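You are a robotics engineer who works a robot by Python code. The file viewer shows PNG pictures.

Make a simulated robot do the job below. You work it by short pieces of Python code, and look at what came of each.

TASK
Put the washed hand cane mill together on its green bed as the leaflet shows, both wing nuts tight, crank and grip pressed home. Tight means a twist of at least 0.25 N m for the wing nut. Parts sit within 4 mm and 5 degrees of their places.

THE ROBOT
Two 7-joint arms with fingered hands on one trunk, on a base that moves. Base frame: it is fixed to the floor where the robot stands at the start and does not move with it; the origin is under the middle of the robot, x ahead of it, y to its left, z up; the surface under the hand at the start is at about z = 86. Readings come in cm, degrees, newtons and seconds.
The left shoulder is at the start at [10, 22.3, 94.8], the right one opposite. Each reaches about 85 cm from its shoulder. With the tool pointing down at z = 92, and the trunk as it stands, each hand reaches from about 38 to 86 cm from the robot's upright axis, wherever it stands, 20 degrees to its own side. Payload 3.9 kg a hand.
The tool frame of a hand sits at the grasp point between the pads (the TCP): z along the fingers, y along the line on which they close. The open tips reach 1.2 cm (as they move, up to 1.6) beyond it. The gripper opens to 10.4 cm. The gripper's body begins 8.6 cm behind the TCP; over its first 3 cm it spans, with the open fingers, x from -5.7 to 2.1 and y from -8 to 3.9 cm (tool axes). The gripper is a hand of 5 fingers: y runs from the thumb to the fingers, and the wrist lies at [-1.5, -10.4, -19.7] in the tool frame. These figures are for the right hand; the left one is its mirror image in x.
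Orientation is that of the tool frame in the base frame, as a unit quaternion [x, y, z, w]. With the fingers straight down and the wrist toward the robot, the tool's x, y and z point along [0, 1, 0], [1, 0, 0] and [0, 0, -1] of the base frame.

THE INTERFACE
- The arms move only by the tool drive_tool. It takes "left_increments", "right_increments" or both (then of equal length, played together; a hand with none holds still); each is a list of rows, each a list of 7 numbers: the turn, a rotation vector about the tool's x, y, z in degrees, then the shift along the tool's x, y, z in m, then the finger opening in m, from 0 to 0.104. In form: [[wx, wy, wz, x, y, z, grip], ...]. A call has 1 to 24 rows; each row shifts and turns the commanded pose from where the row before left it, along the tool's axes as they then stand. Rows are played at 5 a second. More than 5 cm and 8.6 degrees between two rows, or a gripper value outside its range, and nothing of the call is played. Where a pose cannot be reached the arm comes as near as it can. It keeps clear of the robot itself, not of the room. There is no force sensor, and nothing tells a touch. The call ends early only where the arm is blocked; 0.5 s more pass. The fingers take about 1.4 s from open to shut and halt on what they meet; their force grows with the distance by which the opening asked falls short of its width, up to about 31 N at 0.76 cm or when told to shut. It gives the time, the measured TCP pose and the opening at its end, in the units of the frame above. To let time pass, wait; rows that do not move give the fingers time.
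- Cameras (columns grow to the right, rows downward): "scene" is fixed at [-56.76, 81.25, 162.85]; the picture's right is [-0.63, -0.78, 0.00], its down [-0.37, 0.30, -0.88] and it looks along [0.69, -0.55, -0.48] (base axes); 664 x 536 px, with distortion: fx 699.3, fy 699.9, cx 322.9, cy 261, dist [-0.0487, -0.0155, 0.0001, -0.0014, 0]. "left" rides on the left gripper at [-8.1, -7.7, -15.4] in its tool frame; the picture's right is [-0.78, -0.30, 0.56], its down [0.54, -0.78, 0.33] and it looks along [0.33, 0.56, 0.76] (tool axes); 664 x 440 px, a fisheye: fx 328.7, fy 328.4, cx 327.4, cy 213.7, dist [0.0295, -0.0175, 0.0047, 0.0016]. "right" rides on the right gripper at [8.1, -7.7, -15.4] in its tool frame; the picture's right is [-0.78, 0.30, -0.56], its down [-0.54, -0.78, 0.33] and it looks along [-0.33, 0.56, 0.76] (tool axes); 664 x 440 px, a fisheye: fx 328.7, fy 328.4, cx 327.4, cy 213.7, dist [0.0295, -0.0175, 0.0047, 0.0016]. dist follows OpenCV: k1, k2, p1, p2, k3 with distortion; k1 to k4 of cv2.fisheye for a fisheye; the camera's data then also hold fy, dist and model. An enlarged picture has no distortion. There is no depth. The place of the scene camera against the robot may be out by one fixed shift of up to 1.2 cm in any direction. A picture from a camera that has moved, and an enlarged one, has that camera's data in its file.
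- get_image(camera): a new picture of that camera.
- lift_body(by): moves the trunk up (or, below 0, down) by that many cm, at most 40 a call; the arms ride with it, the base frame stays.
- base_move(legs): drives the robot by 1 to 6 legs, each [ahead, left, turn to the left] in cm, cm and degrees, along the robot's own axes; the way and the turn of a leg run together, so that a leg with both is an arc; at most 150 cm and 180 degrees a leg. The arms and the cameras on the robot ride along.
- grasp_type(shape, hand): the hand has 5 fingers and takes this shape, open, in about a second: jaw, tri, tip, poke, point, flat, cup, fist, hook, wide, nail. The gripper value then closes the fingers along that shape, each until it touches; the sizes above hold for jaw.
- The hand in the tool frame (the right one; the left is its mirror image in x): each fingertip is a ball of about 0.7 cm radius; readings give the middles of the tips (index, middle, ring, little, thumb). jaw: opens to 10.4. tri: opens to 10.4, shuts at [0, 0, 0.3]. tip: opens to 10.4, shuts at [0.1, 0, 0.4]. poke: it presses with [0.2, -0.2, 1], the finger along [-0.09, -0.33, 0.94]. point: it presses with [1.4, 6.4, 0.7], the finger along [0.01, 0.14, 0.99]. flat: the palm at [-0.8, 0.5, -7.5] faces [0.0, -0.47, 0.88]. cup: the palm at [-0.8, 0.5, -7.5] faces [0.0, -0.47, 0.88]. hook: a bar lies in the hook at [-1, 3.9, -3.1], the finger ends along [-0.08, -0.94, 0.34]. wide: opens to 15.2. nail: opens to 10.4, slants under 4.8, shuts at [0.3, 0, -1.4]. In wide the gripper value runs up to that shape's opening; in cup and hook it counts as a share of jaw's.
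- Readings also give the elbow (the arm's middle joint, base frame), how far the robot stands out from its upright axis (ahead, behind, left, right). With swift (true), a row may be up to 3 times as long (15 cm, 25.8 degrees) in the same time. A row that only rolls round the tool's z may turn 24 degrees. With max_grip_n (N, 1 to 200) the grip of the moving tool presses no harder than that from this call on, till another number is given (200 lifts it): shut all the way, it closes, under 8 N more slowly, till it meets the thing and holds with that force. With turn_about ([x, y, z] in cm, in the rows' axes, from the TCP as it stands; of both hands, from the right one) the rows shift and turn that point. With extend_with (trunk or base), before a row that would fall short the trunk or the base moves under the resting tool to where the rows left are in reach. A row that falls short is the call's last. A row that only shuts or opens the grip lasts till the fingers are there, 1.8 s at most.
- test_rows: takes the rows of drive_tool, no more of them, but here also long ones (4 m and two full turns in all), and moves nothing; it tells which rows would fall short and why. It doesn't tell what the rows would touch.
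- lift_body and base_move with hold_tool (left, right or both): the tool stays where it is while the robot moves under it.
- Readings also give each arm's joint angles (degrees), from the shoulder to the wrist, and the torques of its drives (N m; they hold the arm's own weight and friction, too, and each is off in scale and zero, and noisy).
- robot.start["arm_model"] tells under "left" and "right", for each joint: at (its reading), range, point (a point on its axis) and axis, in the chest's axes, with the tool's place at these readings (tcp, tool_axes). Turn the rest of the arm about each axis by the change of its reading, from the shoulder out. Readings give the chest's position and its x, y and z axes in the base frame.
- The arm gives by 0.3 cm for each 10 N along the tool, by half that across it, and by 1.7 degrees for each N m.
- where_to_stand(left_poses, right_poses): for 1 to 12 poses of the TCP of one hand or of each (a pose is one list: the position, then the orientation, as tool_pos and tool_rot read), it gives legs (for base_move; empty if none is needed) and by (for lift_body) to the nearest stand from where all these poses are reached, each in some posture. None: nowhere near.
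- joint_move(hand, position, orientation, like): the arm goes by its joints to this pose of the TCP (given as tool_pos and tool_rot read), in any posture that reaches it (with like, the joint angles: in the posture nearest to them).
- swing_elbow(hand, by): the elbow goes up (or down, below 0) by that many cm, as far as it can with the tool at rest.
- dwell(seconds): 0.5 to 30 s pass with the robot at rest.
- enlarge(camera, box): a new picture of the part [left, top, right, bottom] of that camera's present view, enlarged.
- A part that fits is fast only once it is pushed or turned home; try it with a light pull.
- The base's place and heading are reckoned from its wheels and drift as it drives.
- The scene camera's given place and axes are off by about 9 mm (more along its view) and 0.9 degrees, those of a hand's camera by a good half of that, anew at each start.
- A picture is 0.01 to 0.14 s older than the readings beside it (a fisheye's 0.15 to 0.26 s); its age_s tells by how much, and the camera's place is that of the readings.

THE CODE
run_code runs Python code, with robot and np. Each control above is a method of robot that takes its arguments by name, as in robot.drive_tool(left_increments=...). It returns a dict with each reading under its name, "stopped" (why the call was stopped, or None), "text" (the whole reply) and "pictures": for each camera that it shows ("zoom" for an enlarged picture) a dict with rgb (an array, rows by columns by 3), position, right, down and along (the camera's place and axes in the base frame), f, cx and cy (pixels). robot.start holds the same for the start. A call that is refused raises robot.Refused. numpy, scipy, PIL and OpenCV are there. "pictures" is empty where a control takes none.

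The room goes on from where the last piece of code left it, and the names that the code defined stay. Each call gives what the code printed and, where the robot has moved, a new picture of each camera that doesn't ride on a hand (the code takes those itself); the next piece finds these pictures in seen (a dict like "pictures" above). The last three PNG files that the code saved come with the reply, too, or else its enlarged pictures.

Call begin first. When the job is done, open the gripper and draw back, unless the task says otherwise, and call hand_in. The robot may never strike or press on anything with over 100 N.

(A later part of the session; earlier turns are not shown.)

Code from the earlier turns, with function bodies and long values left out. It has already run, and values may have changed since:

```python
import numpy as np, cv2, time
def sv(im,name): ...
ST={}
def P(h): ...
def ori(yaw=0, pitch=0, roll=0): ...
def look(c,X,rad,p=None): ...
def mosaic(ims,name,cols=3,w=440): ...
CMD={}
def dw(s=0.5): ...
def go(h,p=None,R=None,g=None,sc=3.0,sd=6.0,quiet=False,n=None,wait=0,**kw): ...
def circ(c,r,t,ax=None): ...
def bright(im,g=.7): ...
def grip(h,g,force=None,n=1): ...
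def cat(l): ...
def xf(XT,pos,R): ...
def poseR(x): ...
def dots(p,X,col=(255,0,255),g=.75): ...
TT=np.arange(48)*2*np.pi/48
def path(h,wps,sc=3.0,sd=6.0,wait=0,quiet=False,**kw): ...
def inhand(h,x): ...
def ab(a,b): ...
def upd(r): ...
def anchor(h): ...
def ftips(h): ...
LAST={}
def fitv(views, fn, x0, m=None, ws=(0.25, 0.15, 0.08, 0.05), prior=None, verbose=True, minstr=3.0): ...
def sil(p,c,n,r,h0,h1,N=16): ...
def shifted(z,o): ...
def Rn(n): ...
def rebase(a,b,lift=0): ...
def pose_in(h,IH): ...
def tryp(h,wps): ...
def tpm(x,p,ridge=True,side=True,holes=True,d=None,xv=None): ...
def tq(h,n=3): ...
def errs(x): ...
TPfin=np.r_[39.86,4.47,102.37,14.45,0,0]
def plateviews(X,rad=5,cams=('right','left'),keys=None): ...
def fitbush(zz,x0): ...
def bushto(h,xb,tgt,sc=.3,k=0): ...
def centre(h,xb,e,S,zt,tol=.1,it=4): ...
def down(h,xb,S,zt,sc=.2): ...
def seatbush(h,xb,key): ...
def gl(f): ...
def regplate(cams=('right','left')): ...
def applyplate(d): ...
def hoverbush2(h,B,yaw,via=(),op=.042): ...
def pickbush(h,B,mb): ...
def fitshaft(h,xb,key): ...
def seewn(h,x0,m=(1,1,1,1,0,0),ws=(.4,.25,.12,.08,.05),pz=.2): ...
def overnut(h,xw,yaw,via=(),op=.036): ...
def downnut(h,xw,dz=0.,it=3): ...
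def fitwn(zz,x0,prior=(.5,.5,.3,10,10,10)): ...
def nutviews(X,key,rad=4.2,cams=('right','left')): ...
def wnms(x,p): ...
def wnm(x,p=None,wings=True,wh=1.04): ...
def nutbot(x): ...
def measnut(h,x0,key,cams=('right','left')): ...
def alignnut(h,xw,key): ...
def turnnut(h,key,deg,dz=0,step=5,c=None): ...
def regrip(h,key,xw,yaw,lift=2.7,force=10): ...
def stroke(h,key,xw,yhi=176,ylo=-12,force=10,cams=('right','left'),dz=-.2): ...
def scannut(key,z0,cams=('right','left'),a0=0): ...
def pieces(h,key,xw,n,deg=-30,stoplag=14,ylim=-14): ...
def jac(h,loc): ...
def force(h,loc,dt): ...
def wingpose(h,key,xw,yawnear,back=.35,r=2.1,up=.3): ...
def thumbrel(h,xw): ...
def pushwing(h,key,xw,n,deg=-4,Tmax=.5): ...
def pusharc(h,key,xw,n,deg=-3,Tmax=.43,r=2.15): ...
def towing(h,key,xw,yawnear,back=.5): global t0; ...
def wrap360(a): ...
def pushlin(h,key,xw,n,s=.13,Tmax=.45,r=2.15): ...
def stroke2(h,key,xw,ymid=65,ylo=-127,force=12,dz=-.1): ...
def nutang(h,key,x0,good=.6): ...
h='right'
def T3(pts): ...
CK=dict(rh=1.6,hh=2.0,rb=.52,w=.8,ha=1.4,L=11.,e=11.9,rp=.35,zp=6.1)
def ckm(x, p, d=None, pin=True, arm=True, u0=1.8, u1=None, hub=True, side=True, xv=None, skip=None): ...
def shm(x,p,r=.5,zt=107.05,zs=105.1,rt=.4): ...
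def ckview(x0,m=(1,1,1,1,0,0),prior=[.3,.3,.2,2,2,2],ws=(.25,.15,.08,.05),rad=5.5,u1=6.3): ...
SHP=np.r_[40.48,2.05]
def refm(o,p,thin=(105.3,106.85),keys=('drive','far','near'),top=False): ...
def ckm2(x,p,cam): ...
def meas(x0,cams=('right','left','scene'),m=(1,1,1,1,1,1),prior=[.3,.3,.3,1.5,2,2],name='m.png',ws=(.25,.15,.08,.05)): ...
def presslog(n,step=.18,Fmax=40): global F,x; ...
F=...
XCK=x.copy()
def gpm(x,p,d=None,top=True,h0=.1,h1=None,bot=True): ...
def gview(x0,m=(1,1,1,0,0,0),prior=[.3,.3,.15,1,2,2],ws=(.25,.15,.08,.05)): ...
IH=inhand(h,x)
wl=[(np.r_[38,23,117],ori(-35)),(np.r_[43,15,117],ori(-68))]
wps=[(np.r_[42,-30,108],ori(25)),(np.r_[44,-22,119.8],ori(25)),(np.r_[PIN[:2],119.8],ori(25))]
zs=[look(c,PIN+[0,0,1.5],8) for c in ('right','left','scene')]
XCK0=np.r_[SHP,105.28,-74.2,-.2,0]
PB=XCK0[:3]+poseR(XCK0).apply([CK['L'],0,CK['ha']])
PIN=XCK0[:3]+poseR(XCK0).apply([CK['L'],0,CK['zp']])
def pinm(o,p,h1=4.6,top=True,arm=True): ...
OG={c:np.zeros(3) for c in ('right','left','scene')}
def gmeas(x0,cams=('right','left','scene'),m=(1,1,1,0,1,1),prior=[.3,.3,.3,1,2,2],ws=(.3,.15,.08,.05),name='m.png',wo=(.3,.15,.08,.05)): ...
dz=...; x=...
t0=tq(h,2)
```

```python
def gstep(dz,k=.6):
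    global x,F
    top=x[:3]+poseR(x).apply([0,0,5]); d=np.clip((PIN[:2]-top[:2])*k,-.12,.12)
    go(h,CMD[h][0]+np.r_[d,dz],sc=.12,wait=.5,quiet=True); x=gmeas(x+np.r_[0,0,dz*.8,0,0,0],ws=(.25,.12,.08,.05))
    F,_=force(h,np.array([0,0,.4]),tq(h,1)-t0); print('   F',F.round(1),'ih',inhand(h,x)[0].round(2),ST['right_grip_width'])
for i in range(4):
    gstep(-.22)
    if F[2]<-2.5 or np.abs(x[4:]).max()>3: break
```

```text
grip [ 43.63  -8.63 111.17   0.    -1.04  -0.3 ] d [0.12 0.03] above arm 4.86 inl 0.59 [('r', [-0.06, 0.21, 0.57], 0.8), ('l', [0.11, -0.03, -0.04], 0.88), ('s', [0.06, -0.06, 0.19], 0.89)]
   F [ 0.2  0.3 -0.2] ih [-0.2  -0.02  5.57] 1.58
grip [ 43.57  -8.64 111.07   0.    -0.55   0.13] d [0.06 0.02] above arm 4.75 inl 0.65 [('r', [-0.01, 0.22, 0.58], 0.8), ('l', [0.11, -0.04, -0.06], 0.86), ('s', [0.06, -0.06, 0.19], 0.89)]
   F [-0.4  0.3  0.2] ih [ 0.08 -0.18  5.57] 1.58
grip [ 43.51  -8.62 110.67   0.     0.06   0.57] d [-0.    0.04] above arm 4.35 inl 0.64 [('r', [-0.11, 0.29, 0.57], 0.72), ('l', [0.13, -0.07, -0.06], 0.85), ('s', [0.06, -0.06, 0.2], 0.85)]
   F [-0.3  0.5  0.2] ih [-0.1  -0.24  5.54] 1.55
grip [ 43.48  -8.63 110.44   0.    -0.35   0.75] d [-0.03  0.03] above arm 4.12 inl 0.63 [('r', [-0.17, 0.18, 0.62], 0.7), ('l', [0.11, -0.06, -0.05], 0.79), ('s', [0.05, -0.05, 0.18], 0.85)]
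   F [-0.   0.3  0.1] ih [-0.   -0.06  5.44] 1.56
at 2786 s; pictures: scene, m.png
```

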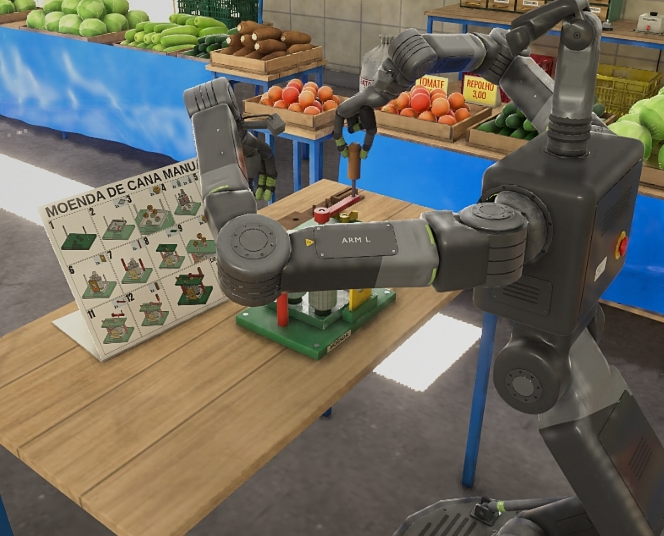

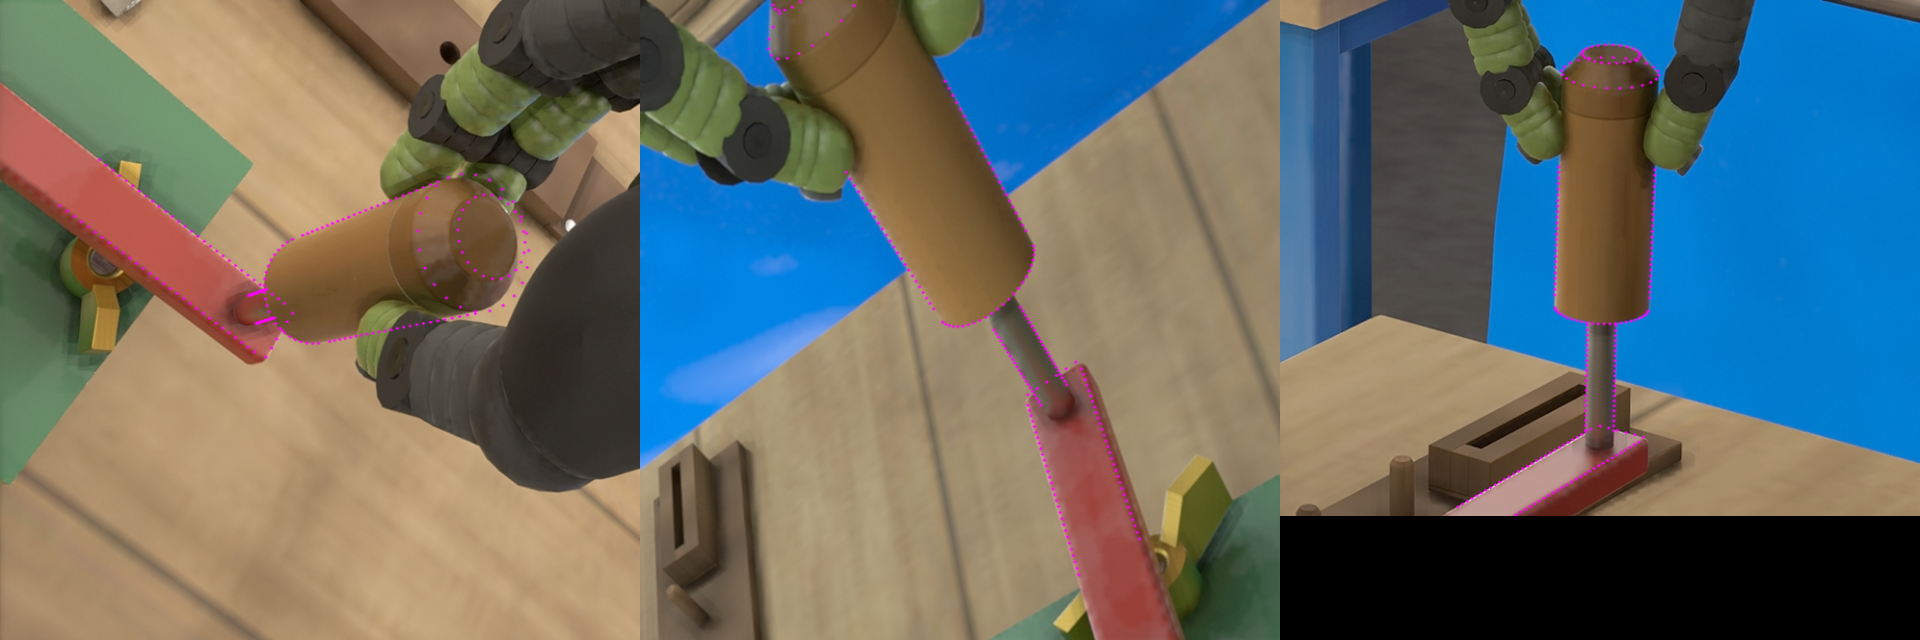

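```python
for i in range(11):
    OG['right']=np.r_[0,.22,.15]
    gap=x[2]-PB[2]; gstep(-min(.5,max(.2,gap-.3)),k=.4)
    if F[2]<-3 or np.abs(x[4:]).max()>3 or x[2]-PB[2]<.12: break
```

```text
grip [ 43.49  -8.62 110.09   0.    -0.34  -0.07] d [-0.03  0.04] above arm 3.77 inl 0.63 [('r', [-0.02, 0.15, 0.33], 0.75), ('l', [0.11, -0.06, -0.04], 0.85), ('s', [0.04, -0.05, 0.18], 0.85)]
   F [-0.1  0.6 -0.3] ih [-0.17 -0.21  5.58] 1.6
grip [ 43.49  -8.61 109.49   0.     0.04   0.56] d [-0.02  0.06] above arm 3.17 inl 0.73 [('r', [0.07, 0.15, 0.25], 0.52), ('l', [0.11, -0.05, -0.03], 0.84), ('s', [0.04, -0.05, 0.19], 0.8)]
   F [-0.4  0.4  0.4] ih [ 0.05 -0.29  5.58] 1.61
grip [ 43.52  -8.61 109.01   0.    -0.3   -0.  ] d [0.01 0.05] above arm 2.69 inl 0.72 [('r', [-0.01, 0.16, 0.23], 0.68), ('l', [0.12, -0.05, -0.02], 0.75), ('s', [0.05, -0.03, 0.2], 0.79)]
   F [-0.1  0.2  0.3] ih [-0.13 -0.17  5.52] 1.58
grip [ 43.53  -8.61 108.53   0.    -0.62  -0.3 ] d [0.01 0.06] above arm 2.21 inl 0.75 [('r', [0.11, 0.18, 0.26], 0.65), ('l', [0.16, -0.02, -0.04], 0.8), ('s', [0.08, -0.0, 0.2], 0.77)]
   F [-0.3  0.3  0.3] ih [-0.03 -0.22  5.55] 1.58
grip [ 43.53  -8.71 108.12   0.     0.51   1.01] d [ 0.02 -0.04] above arm 1.80 inl 0.62 [('r', [0.06, 0.22, 0.22], 0.67), ('l', [0.17, -0.03, -0.03], 0.8), ('s', [0.06, -0.0, 0.19], 0.73)]
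   F [-0.7  0.1  0.6] ih [-0.11 -0.2   5.52] 1.63
grip [ 43.46  -8.57 107.53   0.     0.32   0.57] d [-0.05  0.1 ] above arm 1.21 inl 0.45 [('r', [0.0, 0.15, 0.25], 0.55), ('l', [0.17, -0.03, -0.1], 0.53), ('s', [0.08, -0.01, 0.21], 0.61)]
   F [-0.6 -0.5  0.8] ih [ 0.03 -0.21  5.38] 1.61
grip [ 43.58  -8.81 107.04   0.    -0.26   0.63] d [ 0.07 -0.14] above arm 0.72 inl 0.58 [('r', [0.0, 0.21, 0.23], 0.55), ('l', [0.18, -0.02, -0.13], 0.53), ('s', [0.1, 0.02, 0.18], 0.5)]
   F [-0.6 -0.6  0.8] ih [-0.2  -0.21  5.54] 1.6
grip [ 43.47  -8.68 106.66   0.     0.32  -0.42] d [-0.04 -0.01] above arm 0.34 inl 0.68 [('r', [0.05, 0.22, 0.27], 0.53), ('l', [0.19, -0.02, -0.18], 0.48), ('s', [0.11, 0.02, 0.18], 0.41)]
   F [-0.7 -0.2  0.8] ih [-0.13 -0.37  5.5 ] 1.69
grip [ 43.47  -8.65 106.49   0.    -0.31  -0.88] d [-0.05  0.03] above arm 0.17 inl 0.62 [('r', [0.08, 0.09, 0.31], 0.62), ('l', [0.22, -0.01, -0.23], 0.58), ('s', [0.12, 0.03, 0.17], 0.38)]
   F [-1.   0.4  0.4] ih [-0.03 -0.48  5.49] 1.69
grip [ 43.45  -8.68 106.39   0.    -0.78  -1.12] d [-0.06 -0.  ] above arm 0.07 inl 0.53 [('r', [0.06, 0.05, 0.31], 0.59), ('l', [0.22, -0.01, -0.25], 0.47), ('s', [0.12, 0.03, 0.15], 0.39)]
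   F [-1.   0.7 -1.4] ih [-0.1  -0.23  5.48] 1.69
at 2807 s; pictures: scene, m.png
```

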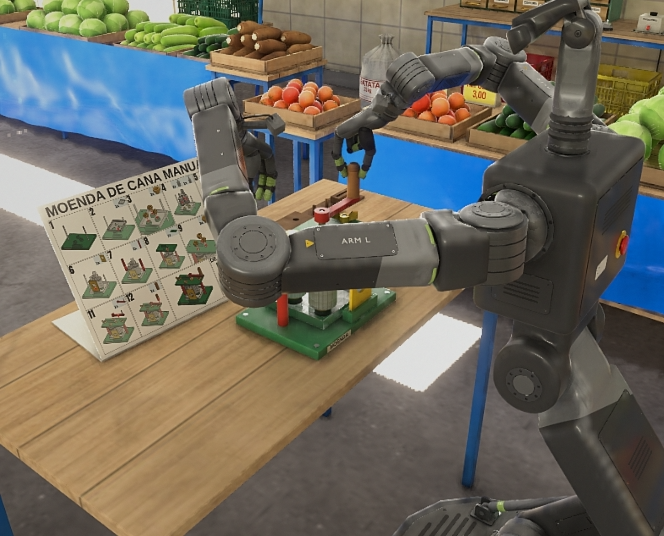

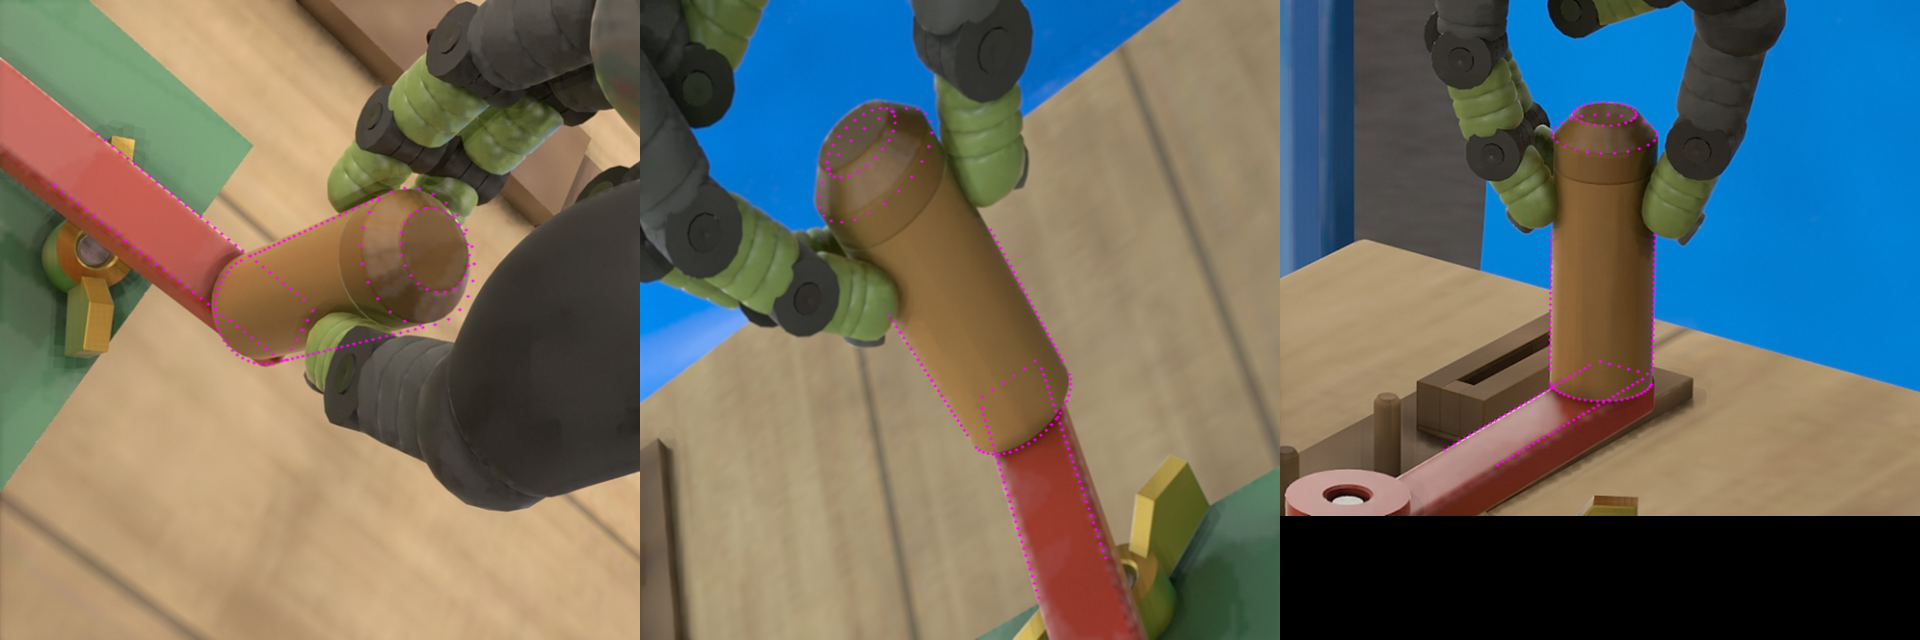

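```python
grip(h,0,force=20); dw(); print(ST['right_grip_width'],ftips(h))
def both():
    global x
    OG['right']=np.r_[0,.22,.15]; x=gmeas(x,ws=(.15,.08,.05),cams=('left','scene'),prior=[.1,.1,.2,1,2,2],wo=(.2,.1,.05))
for i in range(8):
    d=np.clip(-(F[:2]-[-.8,.2])*.03,-.05,.05)
    go(h,CMD[h][0]+np.r_[d,-.18],sc=.07,wait=.5,quiet=True); F,_=force(h,np.array([0,0,.4]),tq(h,2)-t0); both()
    print('   F',F.round(1),'P',P(h).round(2),'lag',(P(h)-CMD[h][0]).round(2),ST['right_grip_width'])
    if -F[2]>17 or x[2]<105.9: break
```

```text
1.52 [[0.85, 1.26, 0.43], [-0.84, 1.44, 0.44], [-0.07, -1.85, 0.31]]
grip [ 43.5   -8.81 106.36   0.    -0.52  -0.21] d [-0.02 -0.14] above arm 0.04 inl 0.48 [('l', [0.07, -0.06, -0.29], 0.64), ('s', [0.1, 0.02, 0.11], 0.45)]
   F [-1.5  1.4 -4.8] P [ 43.7   -8.51 111.78] lag [ 0.04 -0.    0.24] 1.52
grip [ 43.59  -8.88 106.3    0.    -0.18   0.09] d [ 0.07 -0.2 ] above arm -0.02 inl 0.45 [('l', [-0.05, -0.09, -0.3], 0.35), ('s', [0.09, 0.02, 0.09], 0.41)]
   F [-1.5  2.3 -7.6] P [ 43.79  -8.6  111.8 ] lag [ 0.1  -0.05  0.44] 1.52
grip [ 43.63  -8.93 106.27   0.    -0.3    0.07] d [ 0.12 -0.26] above arm -0.05 inl 0.47 [('l', [-0.05, -0.09, -0.3], 0.35), ('s', [0.1, 0.02, 0.09], 0.41)]
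   F [-1.3  2.7 -9.9] P [ 43.79  -8.63 111.77] lag [ 0.08 -0.03  0.59] 1.44
grip [ 43.68  -9.05 106.2    0.     0.03   0.42] d [ 0.17 -0.37] above arm -0.12 inl 0.44 [('l', [-0.09, -0.1, -0.31], 0.35), ('s', [0.1, 0.02, 0.07], 0.36)]
   F [ -1.2   1.  -11.1] P [ 43.66  -8.63 111.62] lag [-0.06  0.02  0.62] 1.45
grip [ 43.71  -9.02 106.21   0.    -0.47   0.39] d [ 0.2  -0.34] above arm -0.10 inl 0.46 [('l', [-0.08, -0.1, -0.31], 0.36), ('s', [0.1, 0.02, 0.07], 0.36)]
   F [ -1.    1.7 -14.8] P [ 43.74  -8.63 111.56] lag [0.   0.04 0.74] 1.45
grip [ 43.69  -9.07 106.2    0.    -0.14   0.32] d [ 0.18 -0.4 ] above arm -0.12 inl 0.47 [('l', [-0.11, -0.11, -0.31], 0.36), ('s', [0.1, 0.02, 0.06], 0.36)]
   F [ -1.2   1.1 -15.3] P [ 43.7   -8.66 111.53] lag [-0.04  0.06  0.89] 1.45
grip [ 43.77  -9.08 106.17   0.     0.13   0.38] d [ 0.26 -0.4 ] above arm -0.15 inl 0.46 [('l', [-0.06, -0.09, -0.31], 0.36), ('s', [0.11, 0.02, 0.07], 0.36)]
   F [ -0.6   0.5 -17.9] P [ 43.83  -8.57 111.46] lag [0.08 0.17 1.  ] 1.45
at 2824 s; pictures: scene, m.png
```

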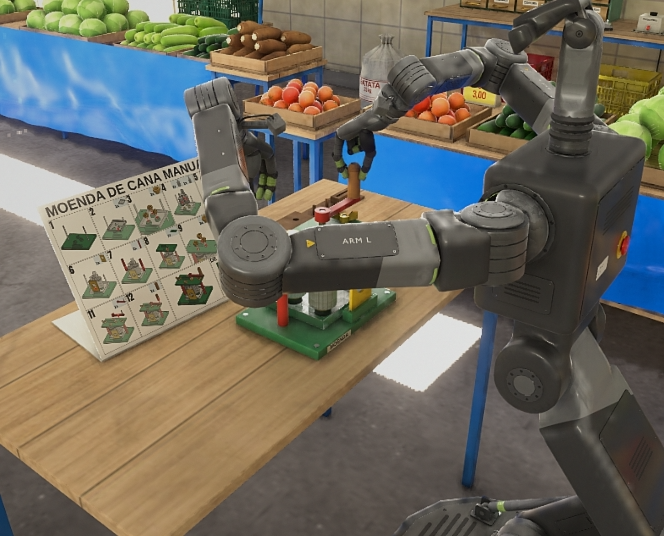

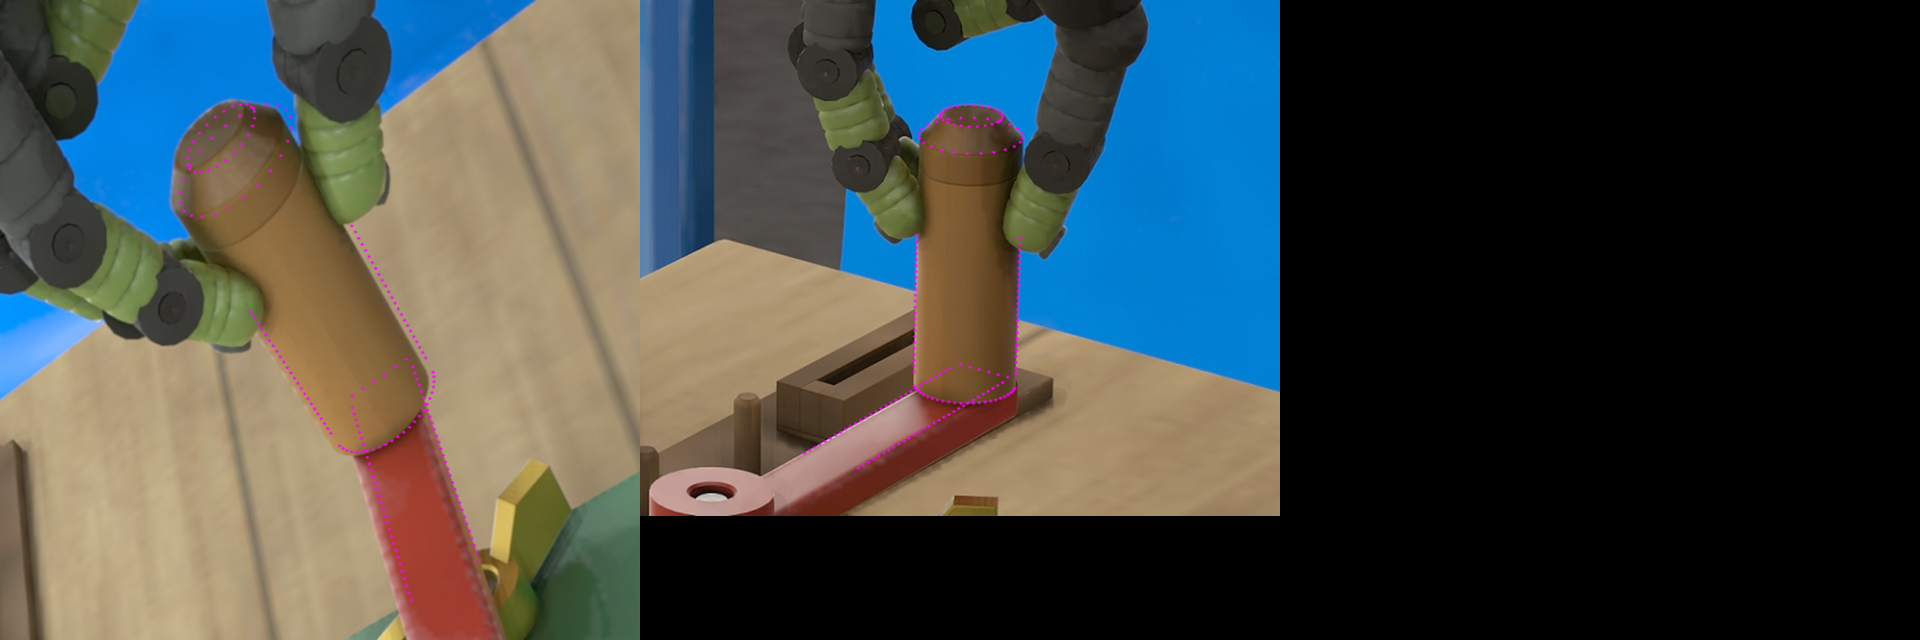

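```python
go(h,CMD[h][0]+[0,0,1.0],sc=.15,wait=.6); F,_=force(h,np.array([0,0,.4]),tq(h,2)-t0); print(F.round(1))
grip(h,.034,force=4); dw(); t0=tq(h,2)
box=None; za=look('scene',np.r_[PIN[:2]+[-1,4],108.5],8)
grip(h,0,force=4); dw(); print(ST['right_grip_width'])
for i in range(4):
    go(h,CMD[h][0]+[0,0,.18],sc=.07,wait=.5,quiet=True); F,_=force(h,np.array([0,0,.4]),tq(h,2)-t0); print('   F',F.round(1),'P',P(h).round(2))
zb=look('scene',np.r_[PIN[:2]+[-1,4],108.5],8)
mosaic([za['rgb'],zb['rgb']],'m.png',2,664)
```

```text
R t2826 [ 43.72  -8.63 111.62] ypr [24.9  0.2 -0. ] g 1.44 e [-0.03  0.11  0.16] [ 0.  -0.2 -0.1] q [112  31 -88 116  75 -83  76]
[-1.  -0.5 -2.5]
1.98
   F [-0.1 -0.1  1.4] P [ 43.86  -8.68 111.43]
   F [-0.2 -1.   3.4] P [ 43.88  -8.79 111.68]
   F [ 0.3 -0.1  3.3] P [ 43.78  -8.64 111.85]
   F [0.  0.2 3.5] P [ 43.82  -8.75 112.17]
at 2842 s; pictures: scene, m.png
```

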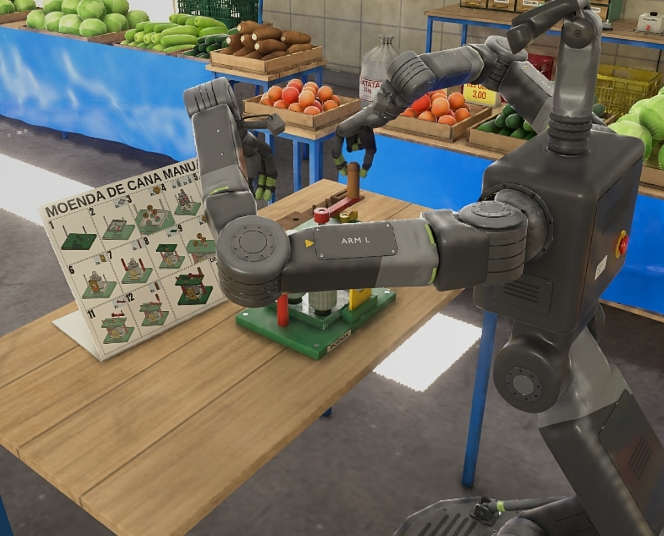

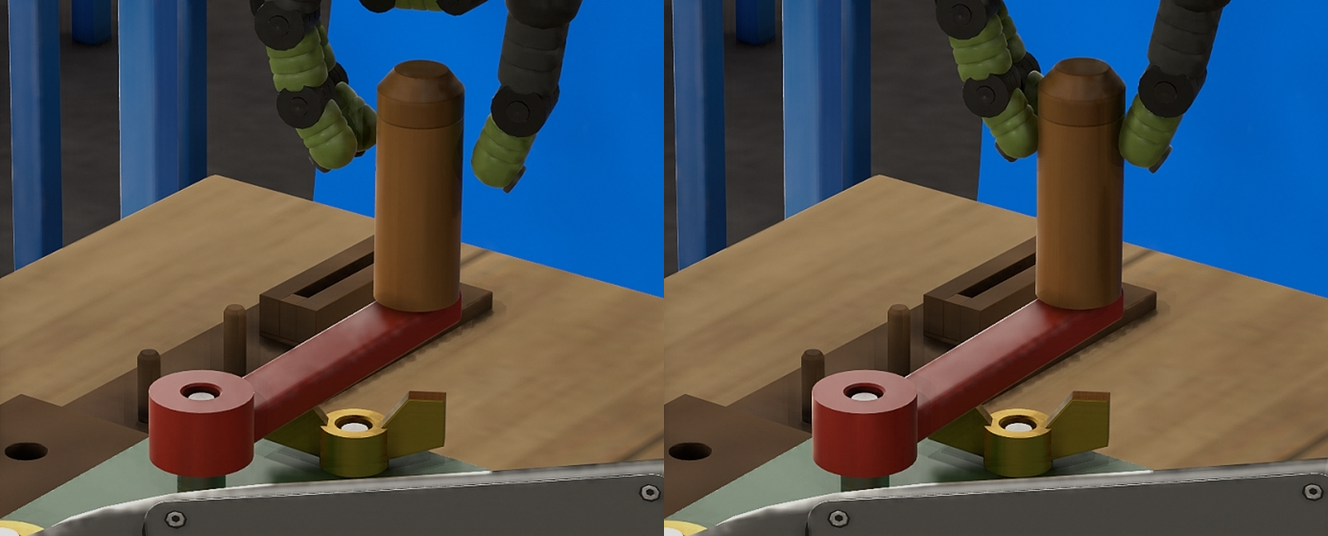

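```python
grip(h,.046,force=6); dw(); go(h,CMD[h][0]+[0,0,5],sc=1,wait=.5)
PH=P(h).copy()
def crankcheck(cams=('right','left')):
    V=[]
    for c in cams:
        z=look(c,np.r_[41.5,-1.5,105],11.5)
        if z is None: continue
        fr=lambda o,p:cat([tpm(TPfin+np.r_[o[:3],o[3],0,0],p,ridge=False,holes=False,xv=TPfin)])
        o=fitv([z],fr,np.zeros(4),ws=(.4,.2,.1,.06),prior=[.25,.25,.15,.5],verbose=False); i1=fitv.inl
        fn=lambda x,p:cat([ckm(x,p,pin=False,u1=9.3),xf((gpm(np.r_[0,0,0,0,0,0.],p)[0]*0,gpm(np.r_[0,0,0,0,0,0.],p)[1]),x[:3],poseR(x))][:1]+[gpm(np.r_[x[:3]+poseR(x).apply([CK['L'],0,1.0]),x[3:]],p)])
        q=shifted(z,o[:3]); xx=fitv([q],fn,np.r_[SHP,105.3,-74.5,0,0],(1,1,1,1,0,0),ws=(.5,.3,.15,.08,.05),prior=[.1,.1,.1,3,1,1],verbose=False)
        print(c,'off',o.round(2),round(i1,2),'crank',xx.round(2),round(fitv.inl,2),'rel plate %.2f'%(xx[3]-(TPfin[3]+o[3]-90)))
        V.append(dots(q,np.vstack([fn(xx,q)[0],fr(np.r_[0,0,0,o[3]],q)[0]])))
    mosaic(V,'m.png',2,664)
go(h,np.r_[52,-12,119],ori(25),sc=2,wait=.7); dw(); crankcheck()
```

```text
R t2846 [ 43.77  -8.53 117.14] ypr [24.8  0.2 -0. ] g 4.54 e [ 0.02  0.21 -0.04] [ 0.  -0.2 -0.2] q [117  30 -85 111  82 -87  72]
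R t2848 [ 52.12 -12.19 118.94] ypr [25.  -0.2  0. ] g 4.54 e [ 0.12 -0.19 -0.06] [-0.   0.2 -0. ] q [115  34 -85  98  82 -83  54]
right off [ 0.1   0.05  0.05 -0.24] 0.38 crank [ 40.45   2.1  105.41 -74.04   0.     0.  ] 0.54 rel plate 1.75
left off [0.03 0.17 0.14 0.06] 0.57 crank [ 40.48   2.1  105.44 -73.85   0.     0.  ] 0.5 rel plate 1.64
at 2849 s; pictures: scene, m.png
```

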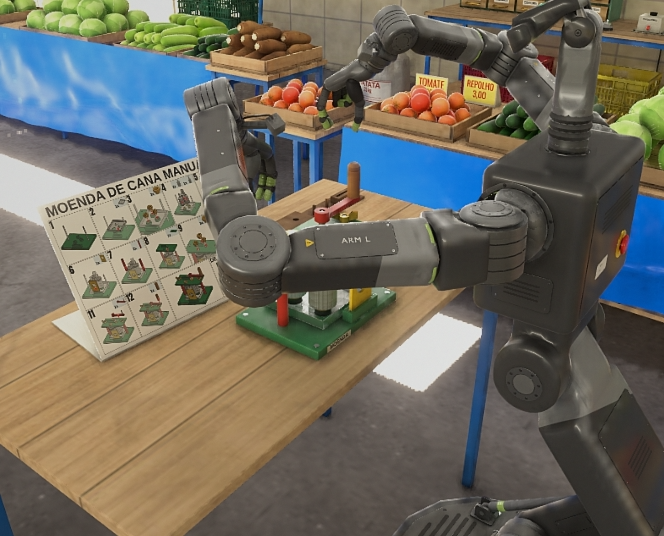

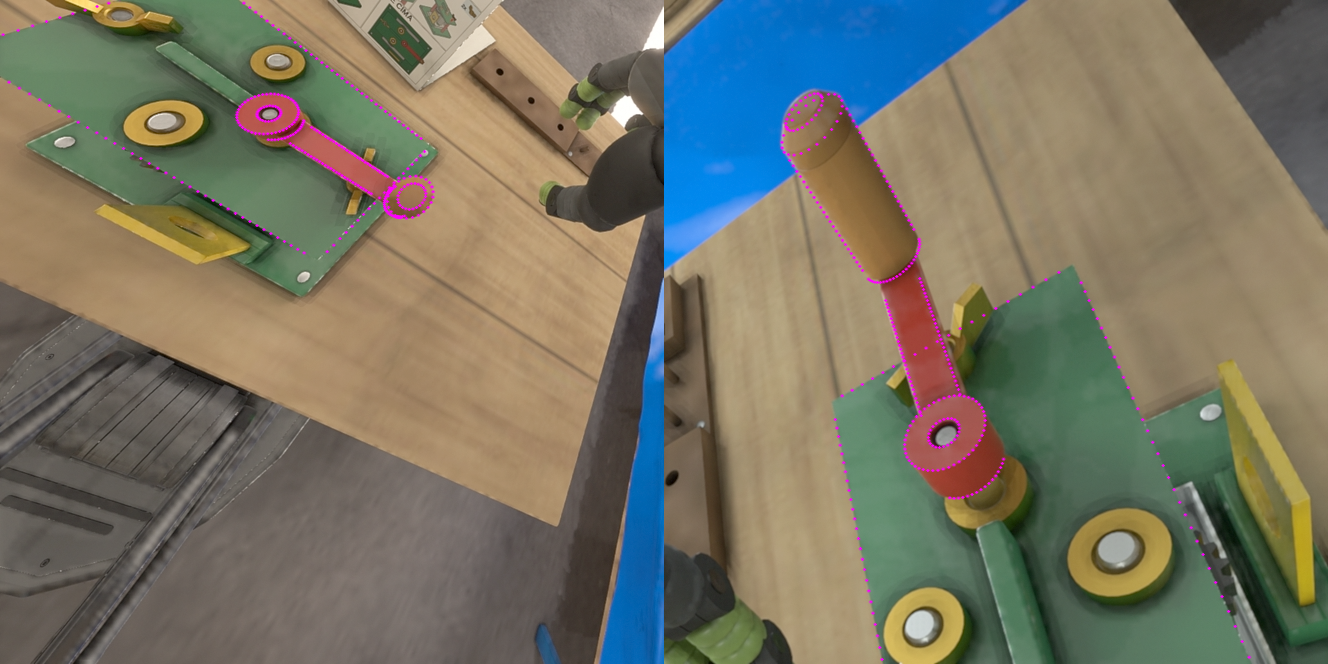

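```python
go(h,np.r_[PH[:2]-[0,.15],117.2],ori(25),sc=1.5,wait=.6)
go(h,CMD[h][0]+[0,0,-5.5],sc=.8,wait=.6); t0=tq(h,2)
grip(h,0,force=6); dw(); F,_=force(h,np.array([0,0,.4]),tq(h,2)-t0); print(F.round(1))
crankcheck(('left',))
ta=np.r_[ab(-1,0),0]
for i in range(2):
    go(h,CMD[h][0]+ta*.17,sc=.06,wait=.6,quiet=True); F,_=force(h,np.array([0,0,.4]),tq(h,2)-t0); print(F.round(1),P(h)); crankcheck(('left',))
```

```text
R t2851 [ 43.91  -8.65 117.17] ypr [25.  -0.2  0. ] g 4.54 e [ 0.14  0.03 -0.03] [-0.   0.2 -0. ] q [117  30 -85 110  82 -86  71]
R t2854 [ 43.8   -8.58 111.53] ypr [25.  -0.2  0. ] g 4.54 e [ 0.03  0.1  -0.17] [-0.   0.2 -0. ] q [113  31 -89 115  76 -83  76]
[ 0.1  0.4 -0.1]
left off [0.03 0.16 0.13 0.05] 0.53 crank [ 40.49   2.08 105.45 -74.02   0.     0.  ] 0.46 rel plate 1.48
[-0.6  0.8 -2. ] [ 43.63  -8.54 111.6 ]
left off [0.03 0.17 0.13 0.05] 0.52 crank [ 40.46   2.06 105.48 -74.83   0.     0.  ] 0.45 rel plate 0.66
[-0.7  0.5 -0.8] [ 43.46  -8.7  111.59]
left off [0.04 0.17 0.13 0.06] 0.56 crank [ 40.44   2.05 105.48 -76.01   0.     0.  ] 0.47 rel plate -0.52
at 2863 s; pictures: scene, m.png
```

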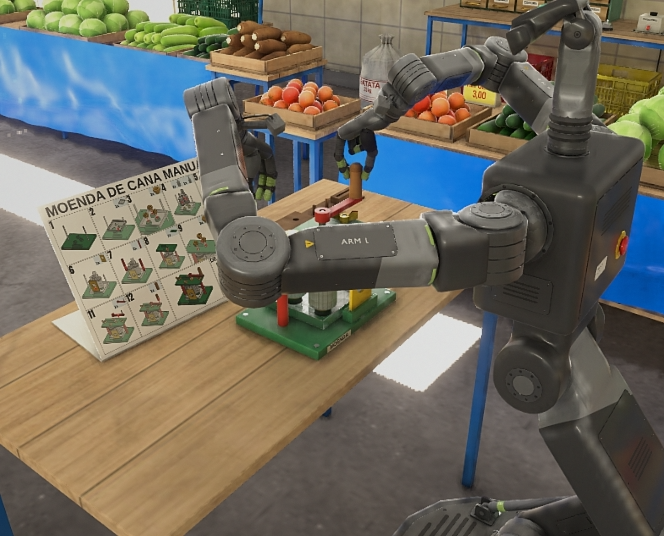

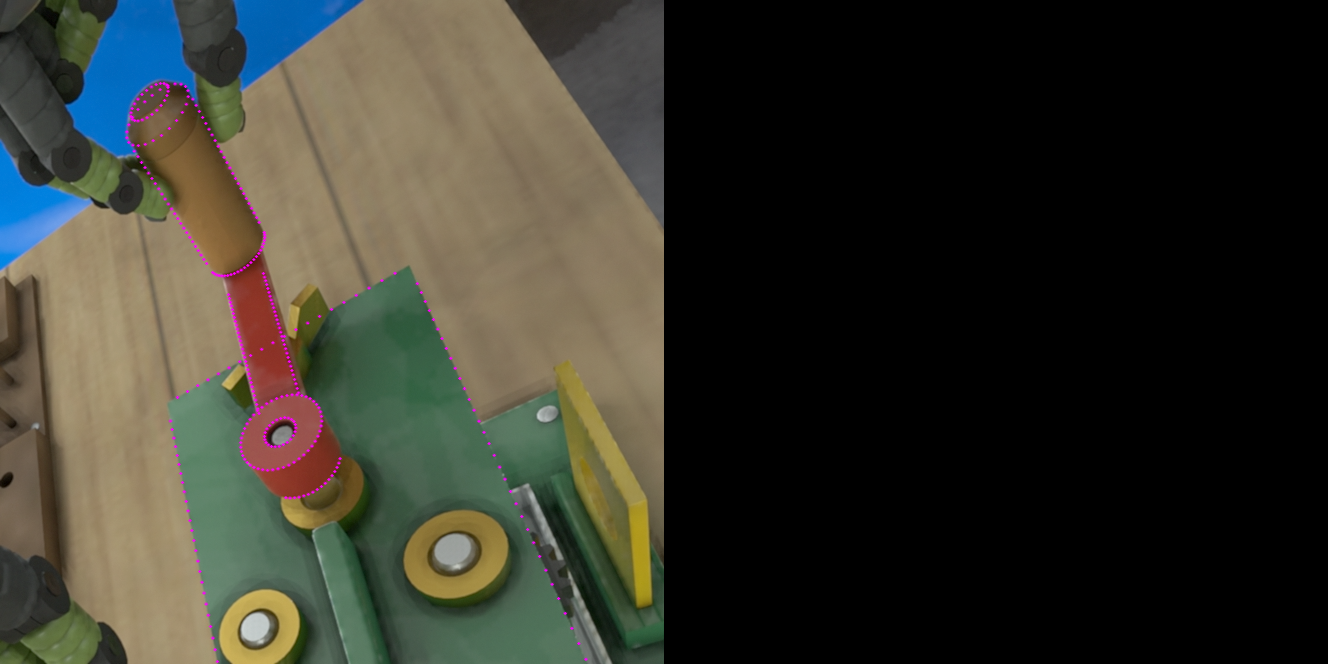

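```python
grip(h,.05,force=6); dw(); go(h,CMD[h][0]+[0,0,6],sc=1,wait=.5)
go(h,np.r_[52,-13,119],ori(25),sc=2,wait=.7); dw(); crankcheck()
wr=[(np.r_[48,-26,116],ori(50)),(np.r_[44,-28,102],ori(65))]; print(tryp(h,wr)); path(h,wr,sc=2.5,wait=.5)
anchor('left'); upd(robot.swing_elbow(hand='left',by=10))
wl=[(np.r_[36,27,115],ori(-50)),(np.r_[33,33,112],ori(-55))]; print(tryp('left',wl)); path('left',wl,sc=2,wait=.6); dw()
zs=[look('right',np.r_[39,3,97],17),look('left',np.r_[39,4,98],17),look('scene',np.r_[39,3,98],19)]
mosaic([bright(z['rgb']) if False else z['rgb'] for z in zs if z is not None],'a.png',3,664)
```

```text
R t2867 [ 43.44  -8.62 117.54] ypr [24.9 -0.1 -0.1] g 4.95 e [-0.    0.14 -0.16] [-0.1  0.1 -0.1] q [118  30 -85 111  83 -87  72]
R t2870 [ 51.98 -13.22 118.87] ypr [24.9 -0.1  0.1] g 4.95 e [-0.02 -0.22 -0.13] [ 0.1  0.1 -0.1] q [115  36 -85  99  82 -84  54]
right off [0.11 0.27 0.02 0.01] 0.49 crank [ 40.51   1.98 105.54 -76.11   0.     0.  ] 0.63 rel plate -0.57
left off [0.03 0.17 0.13 0.05] 0.57 crank [ 40.48   2.06 105.45 -76.11   0.     0.  ] 0.49 rel plate -0.61
every row is in reach
R t2875 [ 44.16 -28.09 101.95] ypr [65.1 -0.3  0.2] g 4.95 e [ 0.16 -0.09 -0.05] [-0.2  0.3  0.1] q [ 90  74 -83 124  94 -58  -2]
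L t2876 [ 42.08  15.6  112.99] ypr [-62.  -0.   0.] g 3.01 e [-0.01 -0.12 -0.01] [0. 0. 0.] q [ 88  49 -58  90 108 -88 -31]
every row is in reach
L t2882 [ 32.85  32.97 112.14] ypr [-54.8   0.   -0.3] g 3.01 e [-0.15 -0.03  0.14] [-0.2  0.2  0.2] q [ 120   74 -102   86  127  -84  -54]
at 2883 s; pictures: scene, m.png, a.png
```

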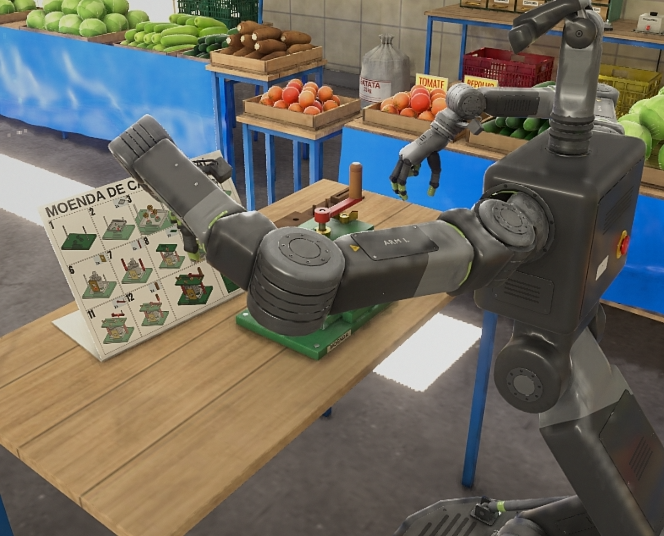

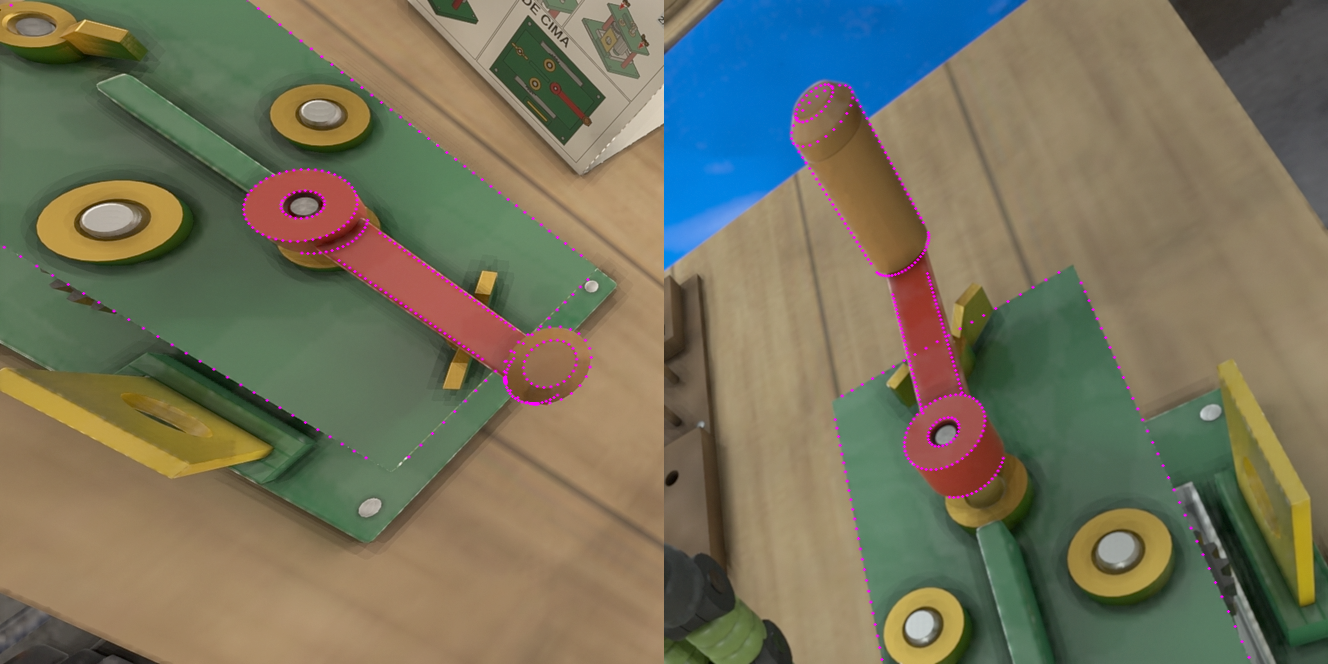

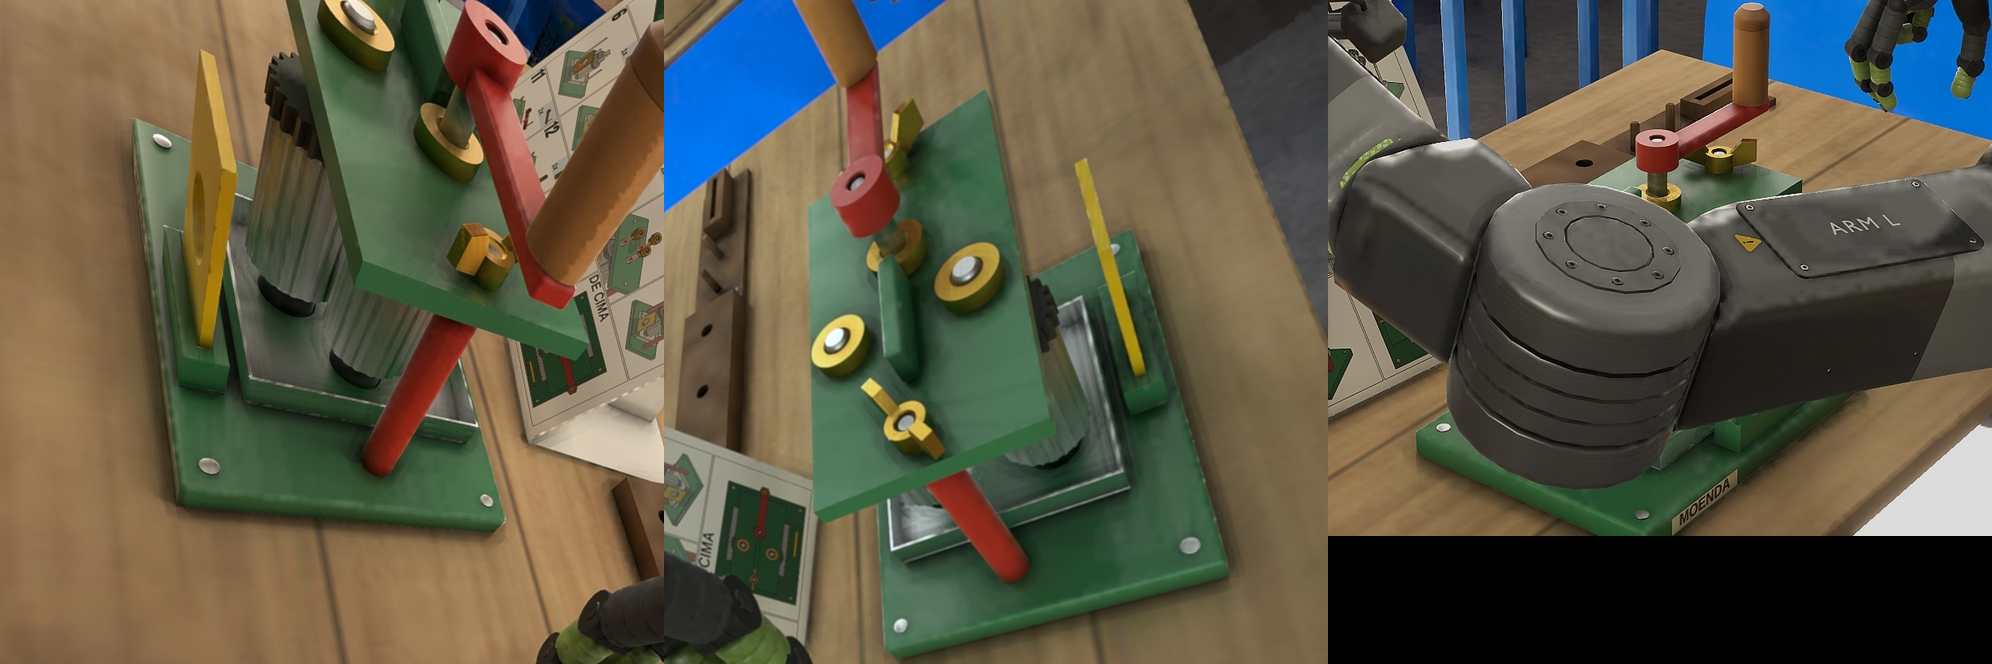

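```python
go(h,np.r_[42,-30,116],ori(45),sc=2.5,wait=.5)
go('left',np.r_[33,31,119],ori(-30),sc=2.5,wait=.5)
grip(h,.09,force=10); grip('left',.09,force=10)
rebase(-22,-15,0); dw()
print(P('left'),P('right'),ST['robot x, y, heading'])
za=look('scene',np.r_[39,3,98],19); zb=look('scene',np.r_[SHP+[1.1,-4.5],107.3],7.5); zc=look('scene',np.r_[38,6,96],10)
mosaic([za['rgb'],zb['rgb'],zc['rgb']],'a.png',3,640)
```

```text
R t2886 [ 41.98 -30.05 115.89] ypr [45.  -0.1 -0. ] g 4.95 e [-0.02 -0.05 -0.11] [-0.1  0.   0. ] q [112  74 -76 125 100 -80  25]
L t2887 [ 32.98  31.05 119.01] ypr [-29.9   0.1  -0.3] g 3.01 e [-0.02  0.05  0.01] [-0.3  0.1  0.1] q [129  75 -98  94 116 -82 -20]
base [-17.81 -19.58  13.9 ] [48.8, 36.7, 59.7, 60.1]
[ 15.05  26.73 118.92] [ 23.93 -34.43 115.86] [-17.81 -19.58  13.9 ]
at 2892 s; pictures: scene, a.png
```

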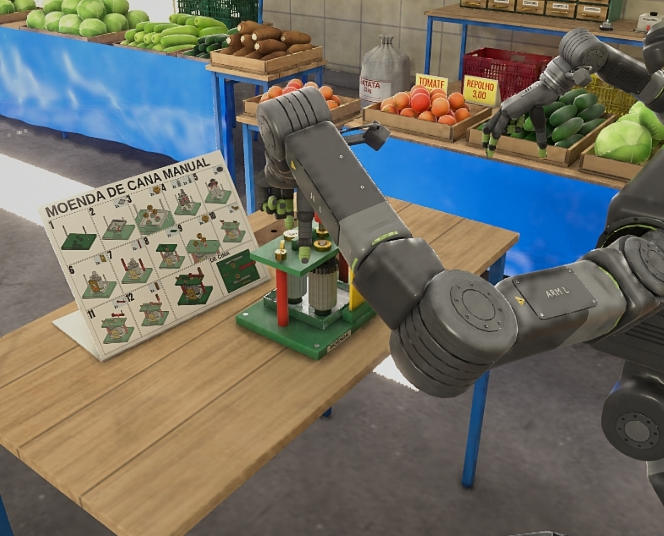

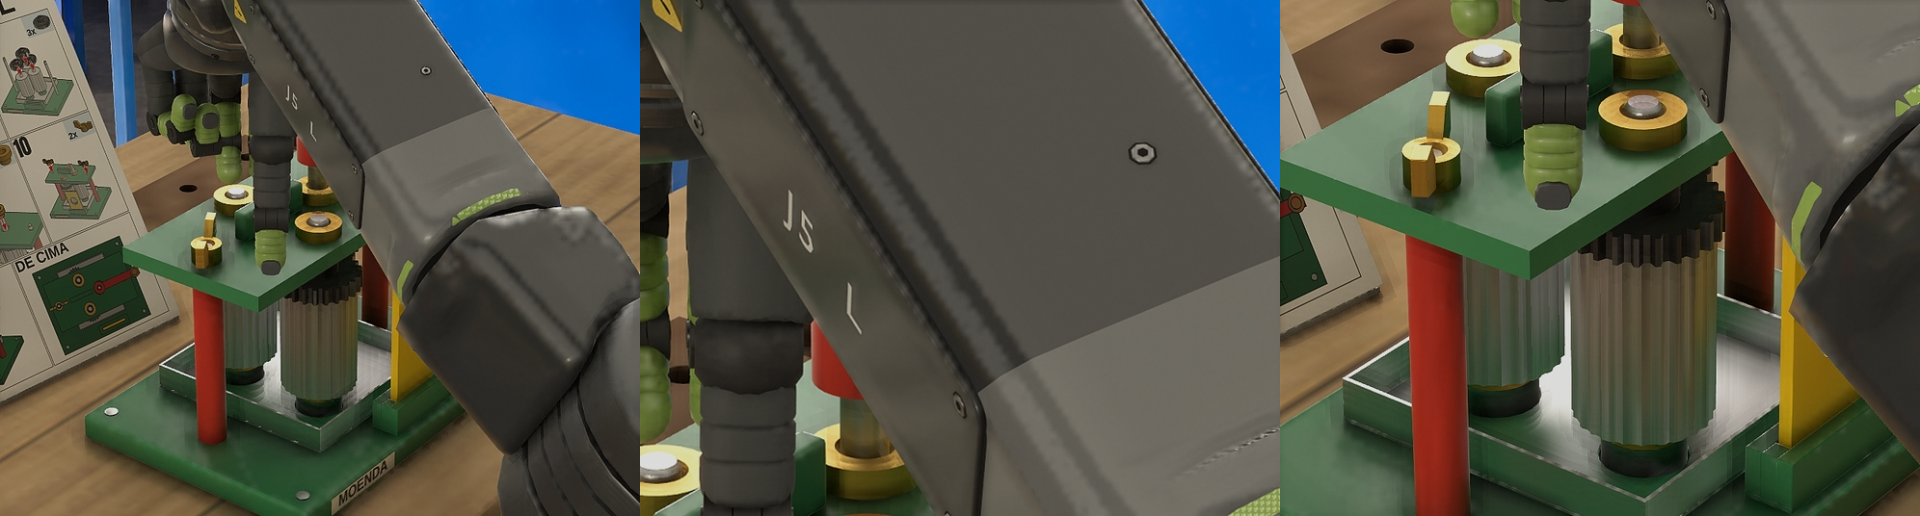

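```python
anchor('left'); wl=[(np.r_[17,0,118],ori(-20))]; print(tryp('left',wl)); path('left',wl,sc=2.5,wait=.6); dw()
za=look('scene',np.r_[39,3,99],19); zb=look('scene',np.r_[SHP+[1.1,-4.5],107.3],7.5); zc=look('scene',np.r_[38,4,95],11)
mosaic([za['rgb'],zb['rgb'],zc['rgb']],'a.png',3,640)
zl=look('left',np.r_[39,3,97],17); 
if zl is not None: sv(zl['rgb'],'m.png')
```

```text
L t2893 [ 15.07  26.64 118.91] ypr [-29.9   0.1  -0.2] g 9.05 e [ 0.02 -0.09 -0.01] [-0.3 -0.   0.1] q [129  75 -98  94 116 -82 -20]
every row is in reach
L t2896 [ 17.06  -0.49 118.1 ] ypr [-20.3  -0.2   0.3] g 9.05 e [ 0.06 -0.49  0.1 ] [ 0.3  0.1 -0.3] q [132  48 -98 121 101 -68  42]
at 2897 s; pictures: scene, a.png, m.png
```

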